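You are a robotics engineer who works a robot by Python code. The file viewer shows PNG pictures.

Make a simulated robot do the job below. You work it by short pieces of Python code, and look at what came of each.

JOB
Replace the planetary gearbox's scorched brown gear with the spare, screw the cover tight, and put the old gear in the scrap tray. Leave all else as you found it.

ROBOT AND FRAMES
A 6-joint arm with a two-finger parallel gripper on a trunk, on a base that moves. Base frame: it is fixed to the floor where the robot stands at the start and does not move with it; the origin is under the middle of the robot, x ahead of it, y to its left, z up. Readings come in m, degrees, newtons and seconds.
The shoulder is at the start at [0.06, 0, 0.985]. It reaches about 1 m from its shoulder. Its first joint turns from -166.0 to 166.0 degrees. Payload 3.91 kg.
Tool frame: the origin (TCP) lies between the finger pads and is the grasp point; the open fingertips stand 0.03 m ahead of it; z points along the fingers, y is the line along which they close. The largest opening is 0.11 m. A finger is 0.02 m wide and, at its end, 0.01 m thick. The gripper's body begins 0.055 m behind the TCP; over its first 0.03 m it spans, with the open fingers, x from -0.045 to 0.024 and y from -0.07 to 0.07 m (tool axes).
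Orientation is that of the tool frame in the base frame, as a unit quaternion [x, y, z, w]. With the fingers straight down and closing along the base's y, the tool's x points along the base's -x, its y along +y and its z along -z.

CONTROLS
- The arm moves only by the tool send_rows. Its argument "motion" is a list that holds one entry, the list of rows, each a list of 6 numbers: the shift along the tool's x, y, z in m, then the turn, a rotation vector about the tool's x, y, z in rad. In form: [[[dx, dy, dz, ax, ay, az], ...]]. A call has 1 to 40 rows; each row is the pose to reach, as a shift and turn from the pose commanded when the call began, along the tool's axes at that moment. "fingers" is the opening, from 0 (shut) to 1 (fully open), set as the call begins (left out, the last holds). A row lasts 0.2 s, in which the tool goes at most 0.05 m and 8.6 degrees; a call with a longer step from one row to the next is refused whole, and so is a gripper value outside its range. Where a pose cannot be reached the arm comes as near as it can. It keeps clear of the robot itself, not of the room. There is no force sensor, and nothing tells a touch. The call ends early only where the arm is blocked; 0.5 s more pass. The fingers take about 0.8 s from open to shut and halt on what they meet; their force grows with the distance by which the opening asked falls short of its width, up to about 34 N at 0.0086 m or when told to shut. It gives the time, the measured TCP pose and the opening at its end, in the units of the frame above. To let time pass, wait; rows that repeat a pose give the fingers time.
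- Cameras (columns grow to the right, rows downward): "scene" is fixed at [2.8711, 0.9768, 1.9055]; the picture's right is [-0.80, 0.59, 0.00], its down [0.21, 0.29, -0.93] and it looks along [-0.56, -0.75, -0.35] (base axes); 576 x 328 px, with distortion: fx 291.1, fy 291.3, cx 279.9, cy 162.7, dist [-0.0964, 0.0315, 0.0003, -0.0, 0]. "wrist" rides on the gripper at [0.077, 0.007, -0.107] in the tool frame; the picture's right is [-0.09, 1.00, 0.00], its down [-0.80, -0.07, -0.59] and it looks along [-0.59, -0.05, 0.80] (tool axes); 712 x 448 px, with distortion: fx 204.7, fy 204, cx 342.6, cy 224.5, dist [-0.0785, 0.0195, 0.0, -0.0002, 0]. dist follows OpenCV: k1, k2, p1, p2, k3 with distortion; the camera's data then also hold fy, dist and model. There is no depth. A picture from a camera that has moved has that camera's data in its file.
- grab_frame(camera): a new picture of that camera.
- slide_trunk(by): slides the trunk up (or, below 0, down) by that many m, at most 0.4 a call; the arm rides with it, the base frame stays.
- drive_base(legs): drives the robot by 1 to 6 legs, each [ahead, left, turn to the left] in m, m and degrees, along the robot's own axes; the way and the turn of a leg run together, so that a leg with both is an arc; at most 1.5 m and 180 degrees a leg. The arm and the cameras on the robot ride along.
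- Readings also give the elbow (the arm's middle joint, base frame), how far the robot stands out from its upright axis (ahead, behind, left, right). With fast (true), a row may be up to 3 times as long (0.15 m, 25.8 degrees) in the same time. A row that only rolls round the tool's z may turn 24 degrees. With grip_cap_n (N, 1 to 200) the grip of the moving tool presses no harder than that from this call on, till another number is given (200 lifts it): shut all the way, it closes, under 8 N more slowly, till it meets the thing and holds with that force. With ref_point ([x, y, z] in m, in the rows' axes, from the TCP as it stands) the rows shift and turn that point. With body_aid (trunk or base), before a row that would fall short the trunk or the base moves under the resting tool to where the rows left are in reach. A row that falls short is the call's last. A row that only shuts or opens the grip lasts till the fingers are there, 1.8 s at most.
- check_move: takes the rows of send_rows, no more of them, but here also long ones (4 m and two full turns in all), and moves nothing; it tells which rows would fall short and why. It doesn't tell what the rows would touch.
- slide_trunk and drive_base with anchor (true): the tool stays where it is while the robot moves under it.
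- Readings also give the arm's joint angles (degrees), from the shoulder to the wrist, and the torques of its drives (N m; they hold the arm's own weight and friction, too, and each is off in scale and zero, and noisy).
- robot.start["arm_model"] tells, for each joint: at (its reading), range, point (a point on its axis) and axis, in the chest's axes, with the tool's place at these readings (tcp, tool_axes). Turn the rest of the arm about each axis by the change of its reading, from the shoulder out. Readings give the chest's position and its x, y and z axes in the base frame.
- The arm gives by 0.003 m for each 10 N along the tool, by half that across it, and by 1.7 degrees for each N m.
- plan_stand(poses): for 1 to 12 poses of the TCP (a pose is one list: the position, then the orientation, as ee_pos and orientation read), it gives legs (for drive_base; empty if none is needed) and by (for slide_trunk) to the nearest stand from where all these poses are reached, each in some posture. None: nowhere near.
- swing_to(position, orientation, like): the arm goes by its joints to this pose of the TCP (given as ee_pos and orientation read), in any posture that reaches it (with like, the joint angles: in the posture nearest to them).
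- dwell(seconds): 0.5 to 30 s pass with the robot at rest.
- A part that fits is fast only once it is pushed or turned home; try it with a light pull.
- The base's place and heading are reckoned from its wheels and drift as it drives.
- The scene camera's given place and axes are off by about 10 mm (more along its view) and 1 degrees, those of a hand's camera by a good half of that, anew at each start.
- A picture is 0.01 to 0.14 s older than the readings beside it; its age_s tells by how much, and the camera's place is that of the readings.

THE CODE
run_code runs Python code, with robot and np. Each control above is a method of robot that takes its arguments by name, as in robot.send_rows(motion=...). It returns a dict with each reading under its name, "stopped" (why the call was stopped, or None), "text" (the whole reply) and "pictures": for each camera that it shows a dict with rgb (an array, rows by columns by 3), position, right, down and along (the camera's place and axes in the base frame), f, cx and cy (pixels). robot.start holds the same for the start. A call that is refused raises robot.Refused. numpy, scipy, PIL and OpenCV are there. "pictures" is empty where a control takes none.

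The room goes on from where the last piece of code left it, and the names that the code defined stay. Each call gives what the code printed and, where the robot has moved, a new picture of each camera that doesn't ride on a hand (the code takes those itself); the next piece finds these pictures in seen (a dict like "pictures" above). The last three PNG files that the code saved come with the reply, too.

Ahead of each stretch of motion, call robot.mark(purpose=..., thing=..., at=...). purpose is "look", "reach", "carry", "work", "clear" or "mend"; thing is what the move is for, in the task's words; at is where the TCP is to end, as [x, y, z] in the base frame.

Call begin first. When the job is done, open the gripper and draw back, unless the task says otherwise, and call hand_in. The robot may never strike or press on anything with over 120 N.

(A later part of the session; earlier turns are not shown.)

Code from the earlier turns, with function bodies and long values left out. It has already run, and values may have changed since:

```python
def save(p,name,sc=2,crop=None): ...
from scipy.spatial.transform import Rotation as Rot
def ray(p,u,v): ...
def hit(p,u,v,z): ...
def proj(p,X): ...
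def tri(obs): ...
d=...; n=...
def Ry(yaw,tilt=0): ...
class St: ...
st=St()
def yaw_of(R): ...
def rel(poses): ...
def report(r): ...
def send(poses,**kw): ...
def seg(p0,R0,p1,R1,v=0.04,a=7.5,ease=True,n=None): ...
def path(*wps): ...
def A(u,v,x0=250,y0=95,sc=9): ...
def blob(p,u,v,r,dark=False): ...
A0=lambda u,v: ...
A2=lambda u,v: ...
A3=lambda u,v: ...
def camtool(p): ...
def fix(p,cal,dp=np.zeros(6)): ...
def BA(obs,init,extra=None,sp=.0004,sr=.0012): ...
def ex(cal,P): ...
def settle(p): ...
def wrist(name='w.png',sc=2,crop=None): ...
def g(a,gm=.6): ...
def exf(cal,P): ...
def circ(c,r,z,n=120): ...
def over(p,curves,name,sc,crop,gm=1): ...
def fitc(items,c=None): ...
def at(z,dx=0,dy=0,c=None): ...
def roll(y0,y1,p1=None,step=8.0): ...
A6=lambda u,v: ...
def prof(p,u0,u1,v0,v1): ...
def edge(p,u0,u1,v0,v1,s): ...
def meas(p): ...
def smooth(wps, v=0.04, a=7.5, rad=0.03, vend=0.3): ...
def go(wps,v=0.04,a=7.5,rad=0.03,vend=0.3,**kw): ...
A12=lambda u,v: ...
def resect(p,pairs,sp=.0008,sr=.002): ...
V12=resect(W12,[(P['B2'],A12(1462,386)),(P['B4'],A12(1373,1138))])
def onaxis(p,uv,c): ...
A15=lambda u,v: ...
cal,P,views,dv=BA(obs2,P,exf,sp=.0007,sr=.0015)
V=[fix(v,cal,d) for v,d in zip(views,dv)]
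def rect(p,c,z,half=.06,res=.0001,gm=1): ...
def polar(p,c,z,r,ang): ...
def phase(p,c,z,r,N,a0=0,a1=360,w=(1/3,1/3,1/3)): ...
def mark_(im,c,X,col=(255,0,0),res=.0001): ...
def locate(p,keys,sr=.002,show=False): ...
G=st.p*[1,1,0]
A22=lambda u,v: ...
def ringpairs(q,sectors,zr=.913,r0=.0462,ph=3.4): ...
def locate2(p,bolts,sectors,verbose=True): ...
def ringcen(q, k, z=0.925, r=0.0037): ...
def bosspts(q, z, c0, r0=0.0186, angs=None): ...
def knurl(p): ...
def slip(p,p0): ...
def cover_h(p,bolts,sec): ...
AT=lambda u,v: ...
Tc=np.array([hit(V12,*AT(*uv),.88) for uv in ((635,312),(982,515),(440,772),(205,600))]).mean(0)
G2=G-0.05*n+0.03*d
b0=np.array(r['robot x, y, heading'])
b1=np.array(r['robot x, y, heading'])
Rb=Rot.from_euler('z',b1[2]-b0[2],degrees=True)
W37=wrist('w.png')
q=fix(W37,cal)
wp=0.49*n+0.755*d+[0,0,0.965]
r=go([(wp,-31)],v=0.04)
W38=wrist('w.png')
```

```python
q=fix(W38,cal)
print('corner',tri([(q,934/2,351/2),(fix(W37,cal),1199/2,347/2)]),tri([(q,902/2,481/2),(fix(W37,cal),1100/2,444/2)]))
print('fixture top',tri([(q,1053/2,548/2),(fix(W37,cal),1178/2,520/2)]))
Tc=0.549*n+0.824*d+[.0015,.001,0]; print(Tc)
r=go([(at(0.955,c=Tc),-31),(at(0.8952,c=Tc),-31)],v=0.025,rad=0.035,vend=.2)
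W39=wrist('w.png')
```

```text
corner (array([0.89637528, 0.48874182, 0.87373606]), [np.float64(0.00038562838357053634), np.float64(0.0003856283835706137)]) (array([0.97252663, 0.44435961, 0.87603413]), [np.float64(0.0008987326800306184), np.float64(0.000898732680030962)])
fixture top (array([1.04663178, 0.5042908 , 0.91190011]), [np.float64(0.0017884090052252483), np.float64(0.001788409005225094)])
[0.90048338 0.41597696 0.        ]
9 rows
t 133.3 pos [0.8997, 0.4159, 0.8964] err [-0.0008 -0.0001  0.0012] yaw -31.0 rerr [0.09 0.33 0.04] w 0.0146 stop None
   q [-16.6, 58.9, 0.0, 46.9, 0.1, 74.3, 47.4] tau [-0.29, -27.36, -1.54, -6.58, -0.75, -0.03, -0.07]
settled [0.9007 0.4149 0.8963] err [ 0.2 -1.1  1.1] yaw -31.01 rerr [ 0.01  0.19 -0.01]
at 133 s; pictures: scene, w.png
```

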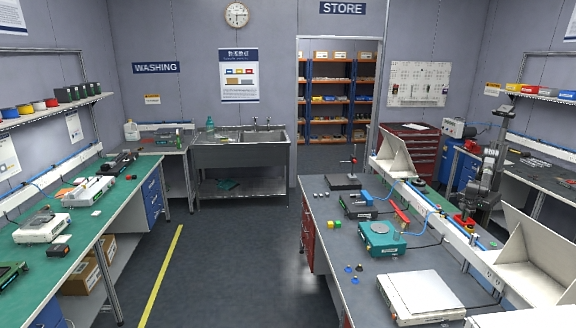

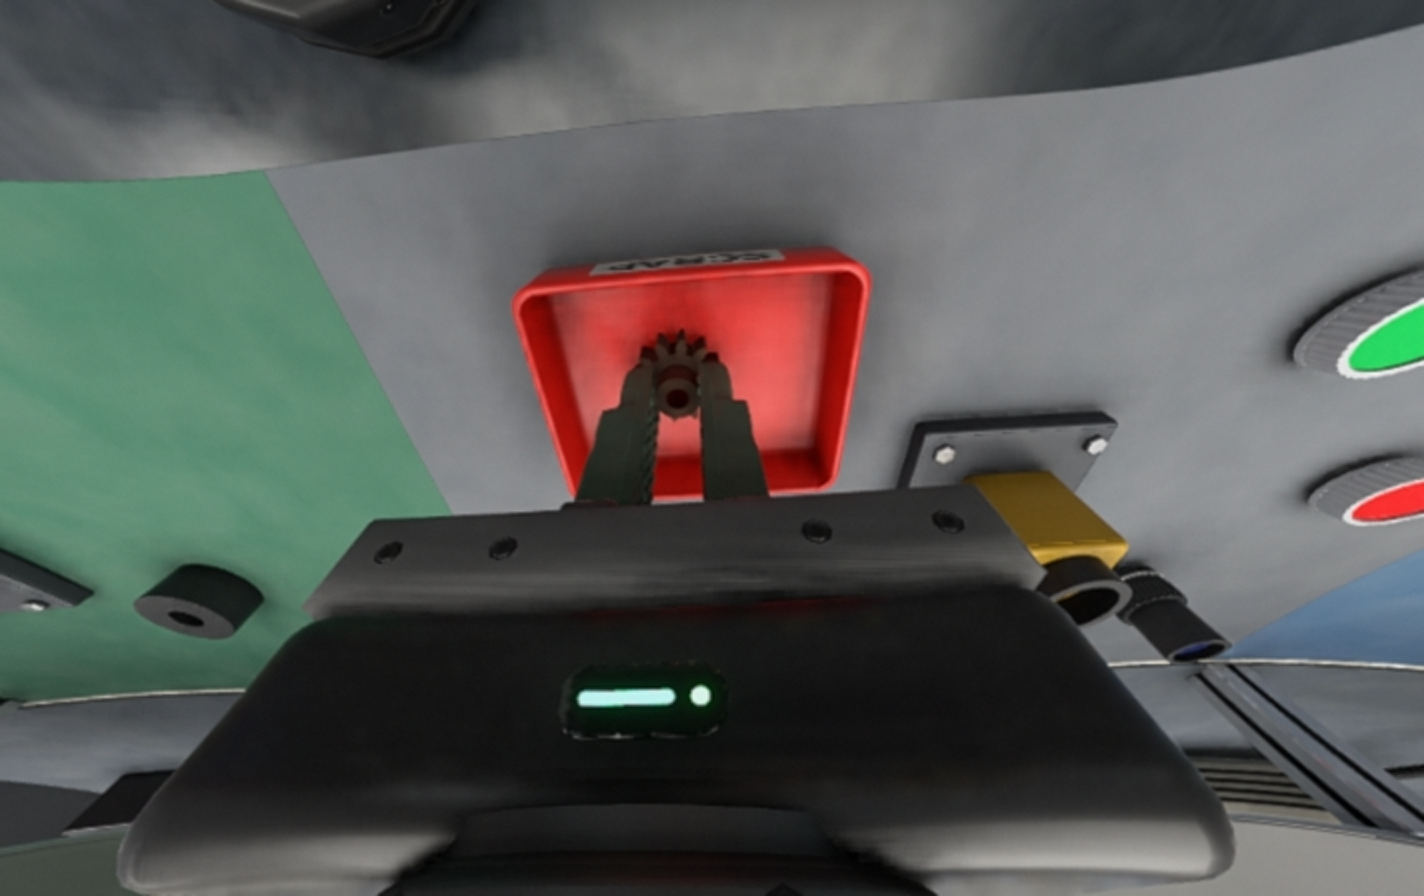

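```python
end=at(1.09,c=Tc)-0.07*n-0.08*d
robot.mark(purpose='clear',thing='old brown gear',at=[float(x) for x in end])
r=send([(at(0.8945,c=Tc),st.R)],fingers=0.3)
ps=smooth([(at(0.99,c=Tc),-31),(end,-31)],v=0.04,rad=0.04)
r=send(ps[:3])
r=send(ps[3:],fingers=1.0)
W40=wrist('w.png'); save(W40,'a.png',5,(0,100,200,260))
```

```text
t 134.1 pos [0.9009, 0.4157, 0.8966] err [ 0.0004 -0.0003  0.0021] yaw -31.0 rerr [0.17 0.19 0.04] w 0.0326 stop None
   q [-16.7, 59.0, 0.0, 46.9, 0.2, 74.1, 47.5] tau [-1.06, -26.79, -1.65, -7.07, -0.66, 0.15, -0.04]
t 135.2 pos [0.8998, 0.4168, 0.9612] err [-0.0001  0.001   0.0006] yaw -31.0 rerr [0.09 0.33 0.04] w 0.0327 stop None
   q [-16.8, 55.4, 0.0, 43.2, 0.1, 81.6, 47.6] tau [-0.77, -28.39, -1.27, -8.59, -1.03, 0.24, 0.05]
t 136.7 pos [0.7974, 0.3824, 1.0908] err [-0.0016 -0.002   0.0008] yaw -31.1 rerr [ 0.33 -0.09 -0.07] w 0.1097 stop None
   q [-16.4, 35.5, 0.0, 57.2, 0.2, 87.1, 47.2] tau [-0.69, -22.17, -1.33, -8.47, -1.07, 0.32, 0.1]
settled [0.7967 0.3832 1.0914] err [-2.3 -1.2  1.4] yaw -31.09 rerr [ 0.19 -0.21 -0.09]
at 137 s; pictures: scene, w.png, a.png
```

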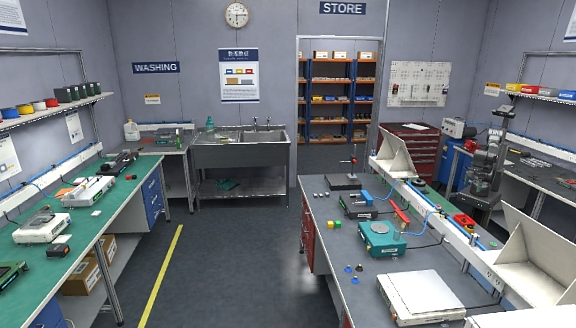

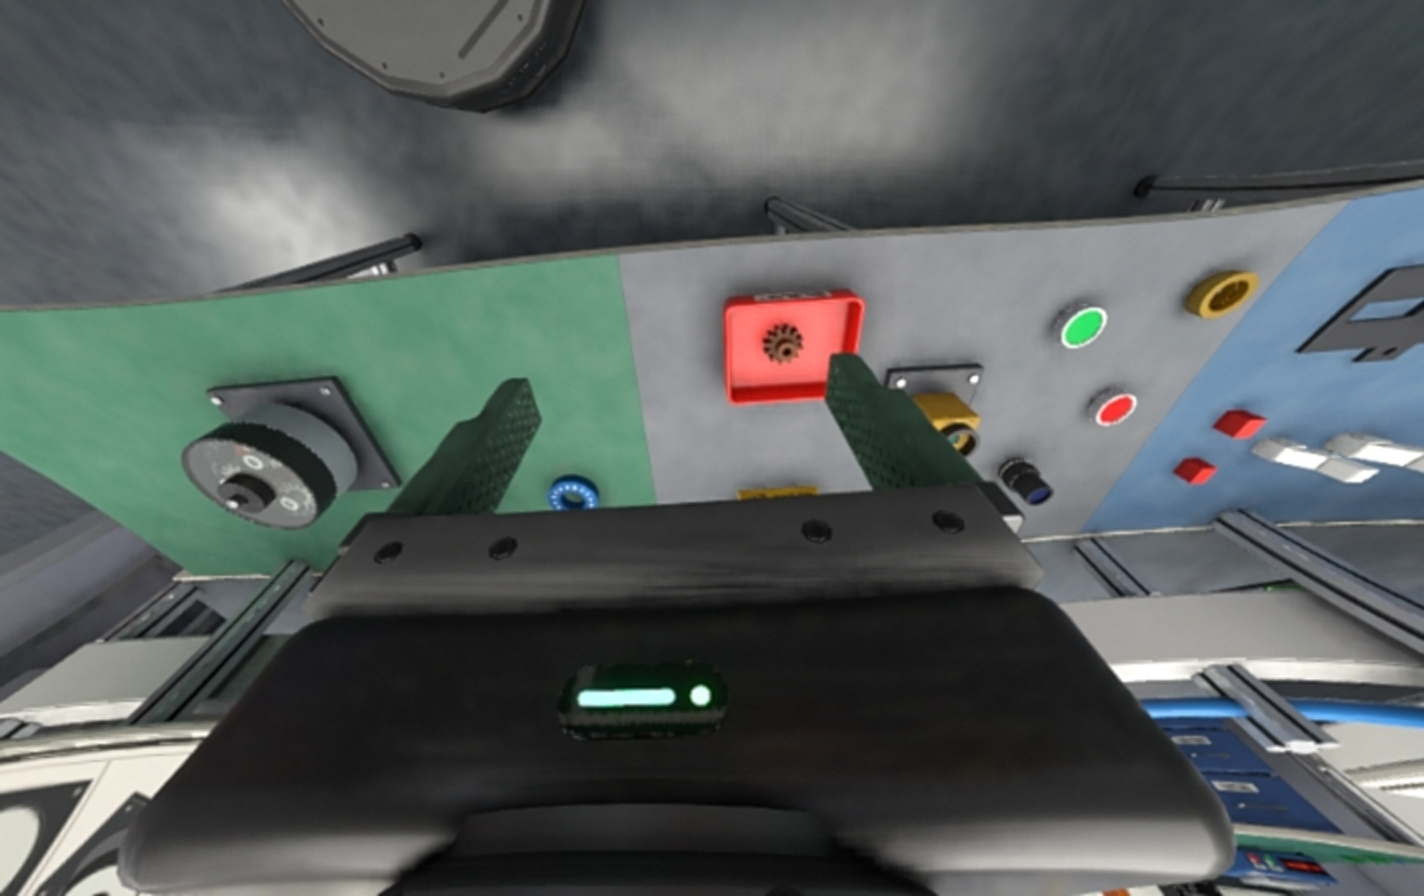

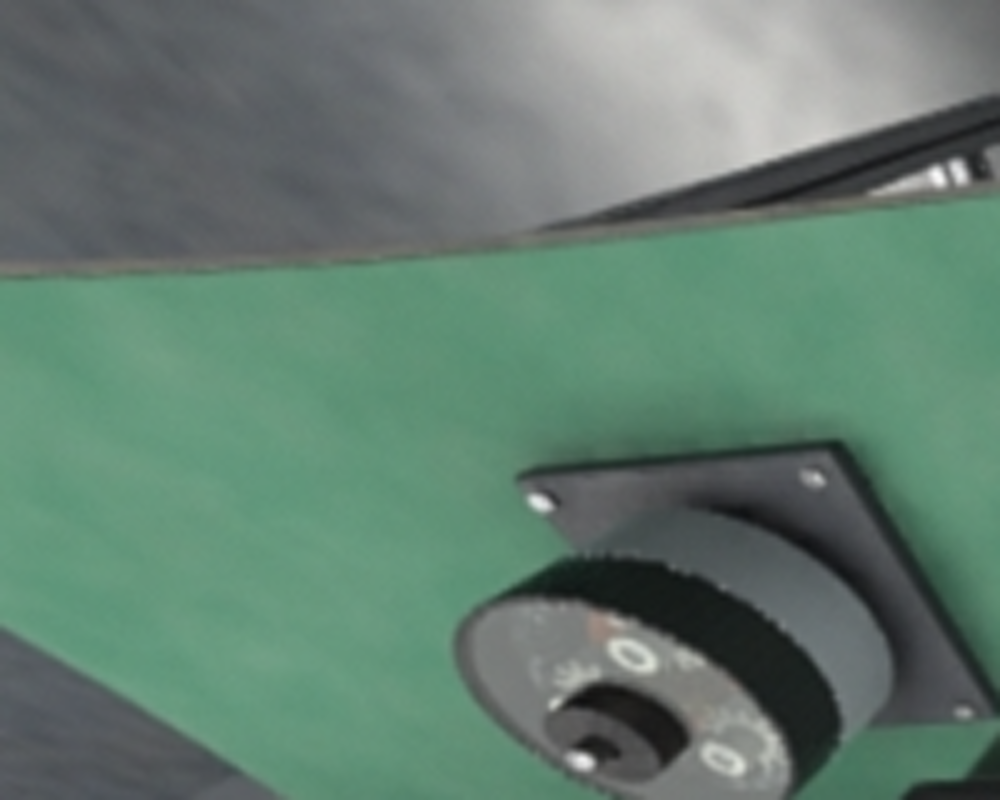

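Request:
hand_in()

```text
Handed in.
```

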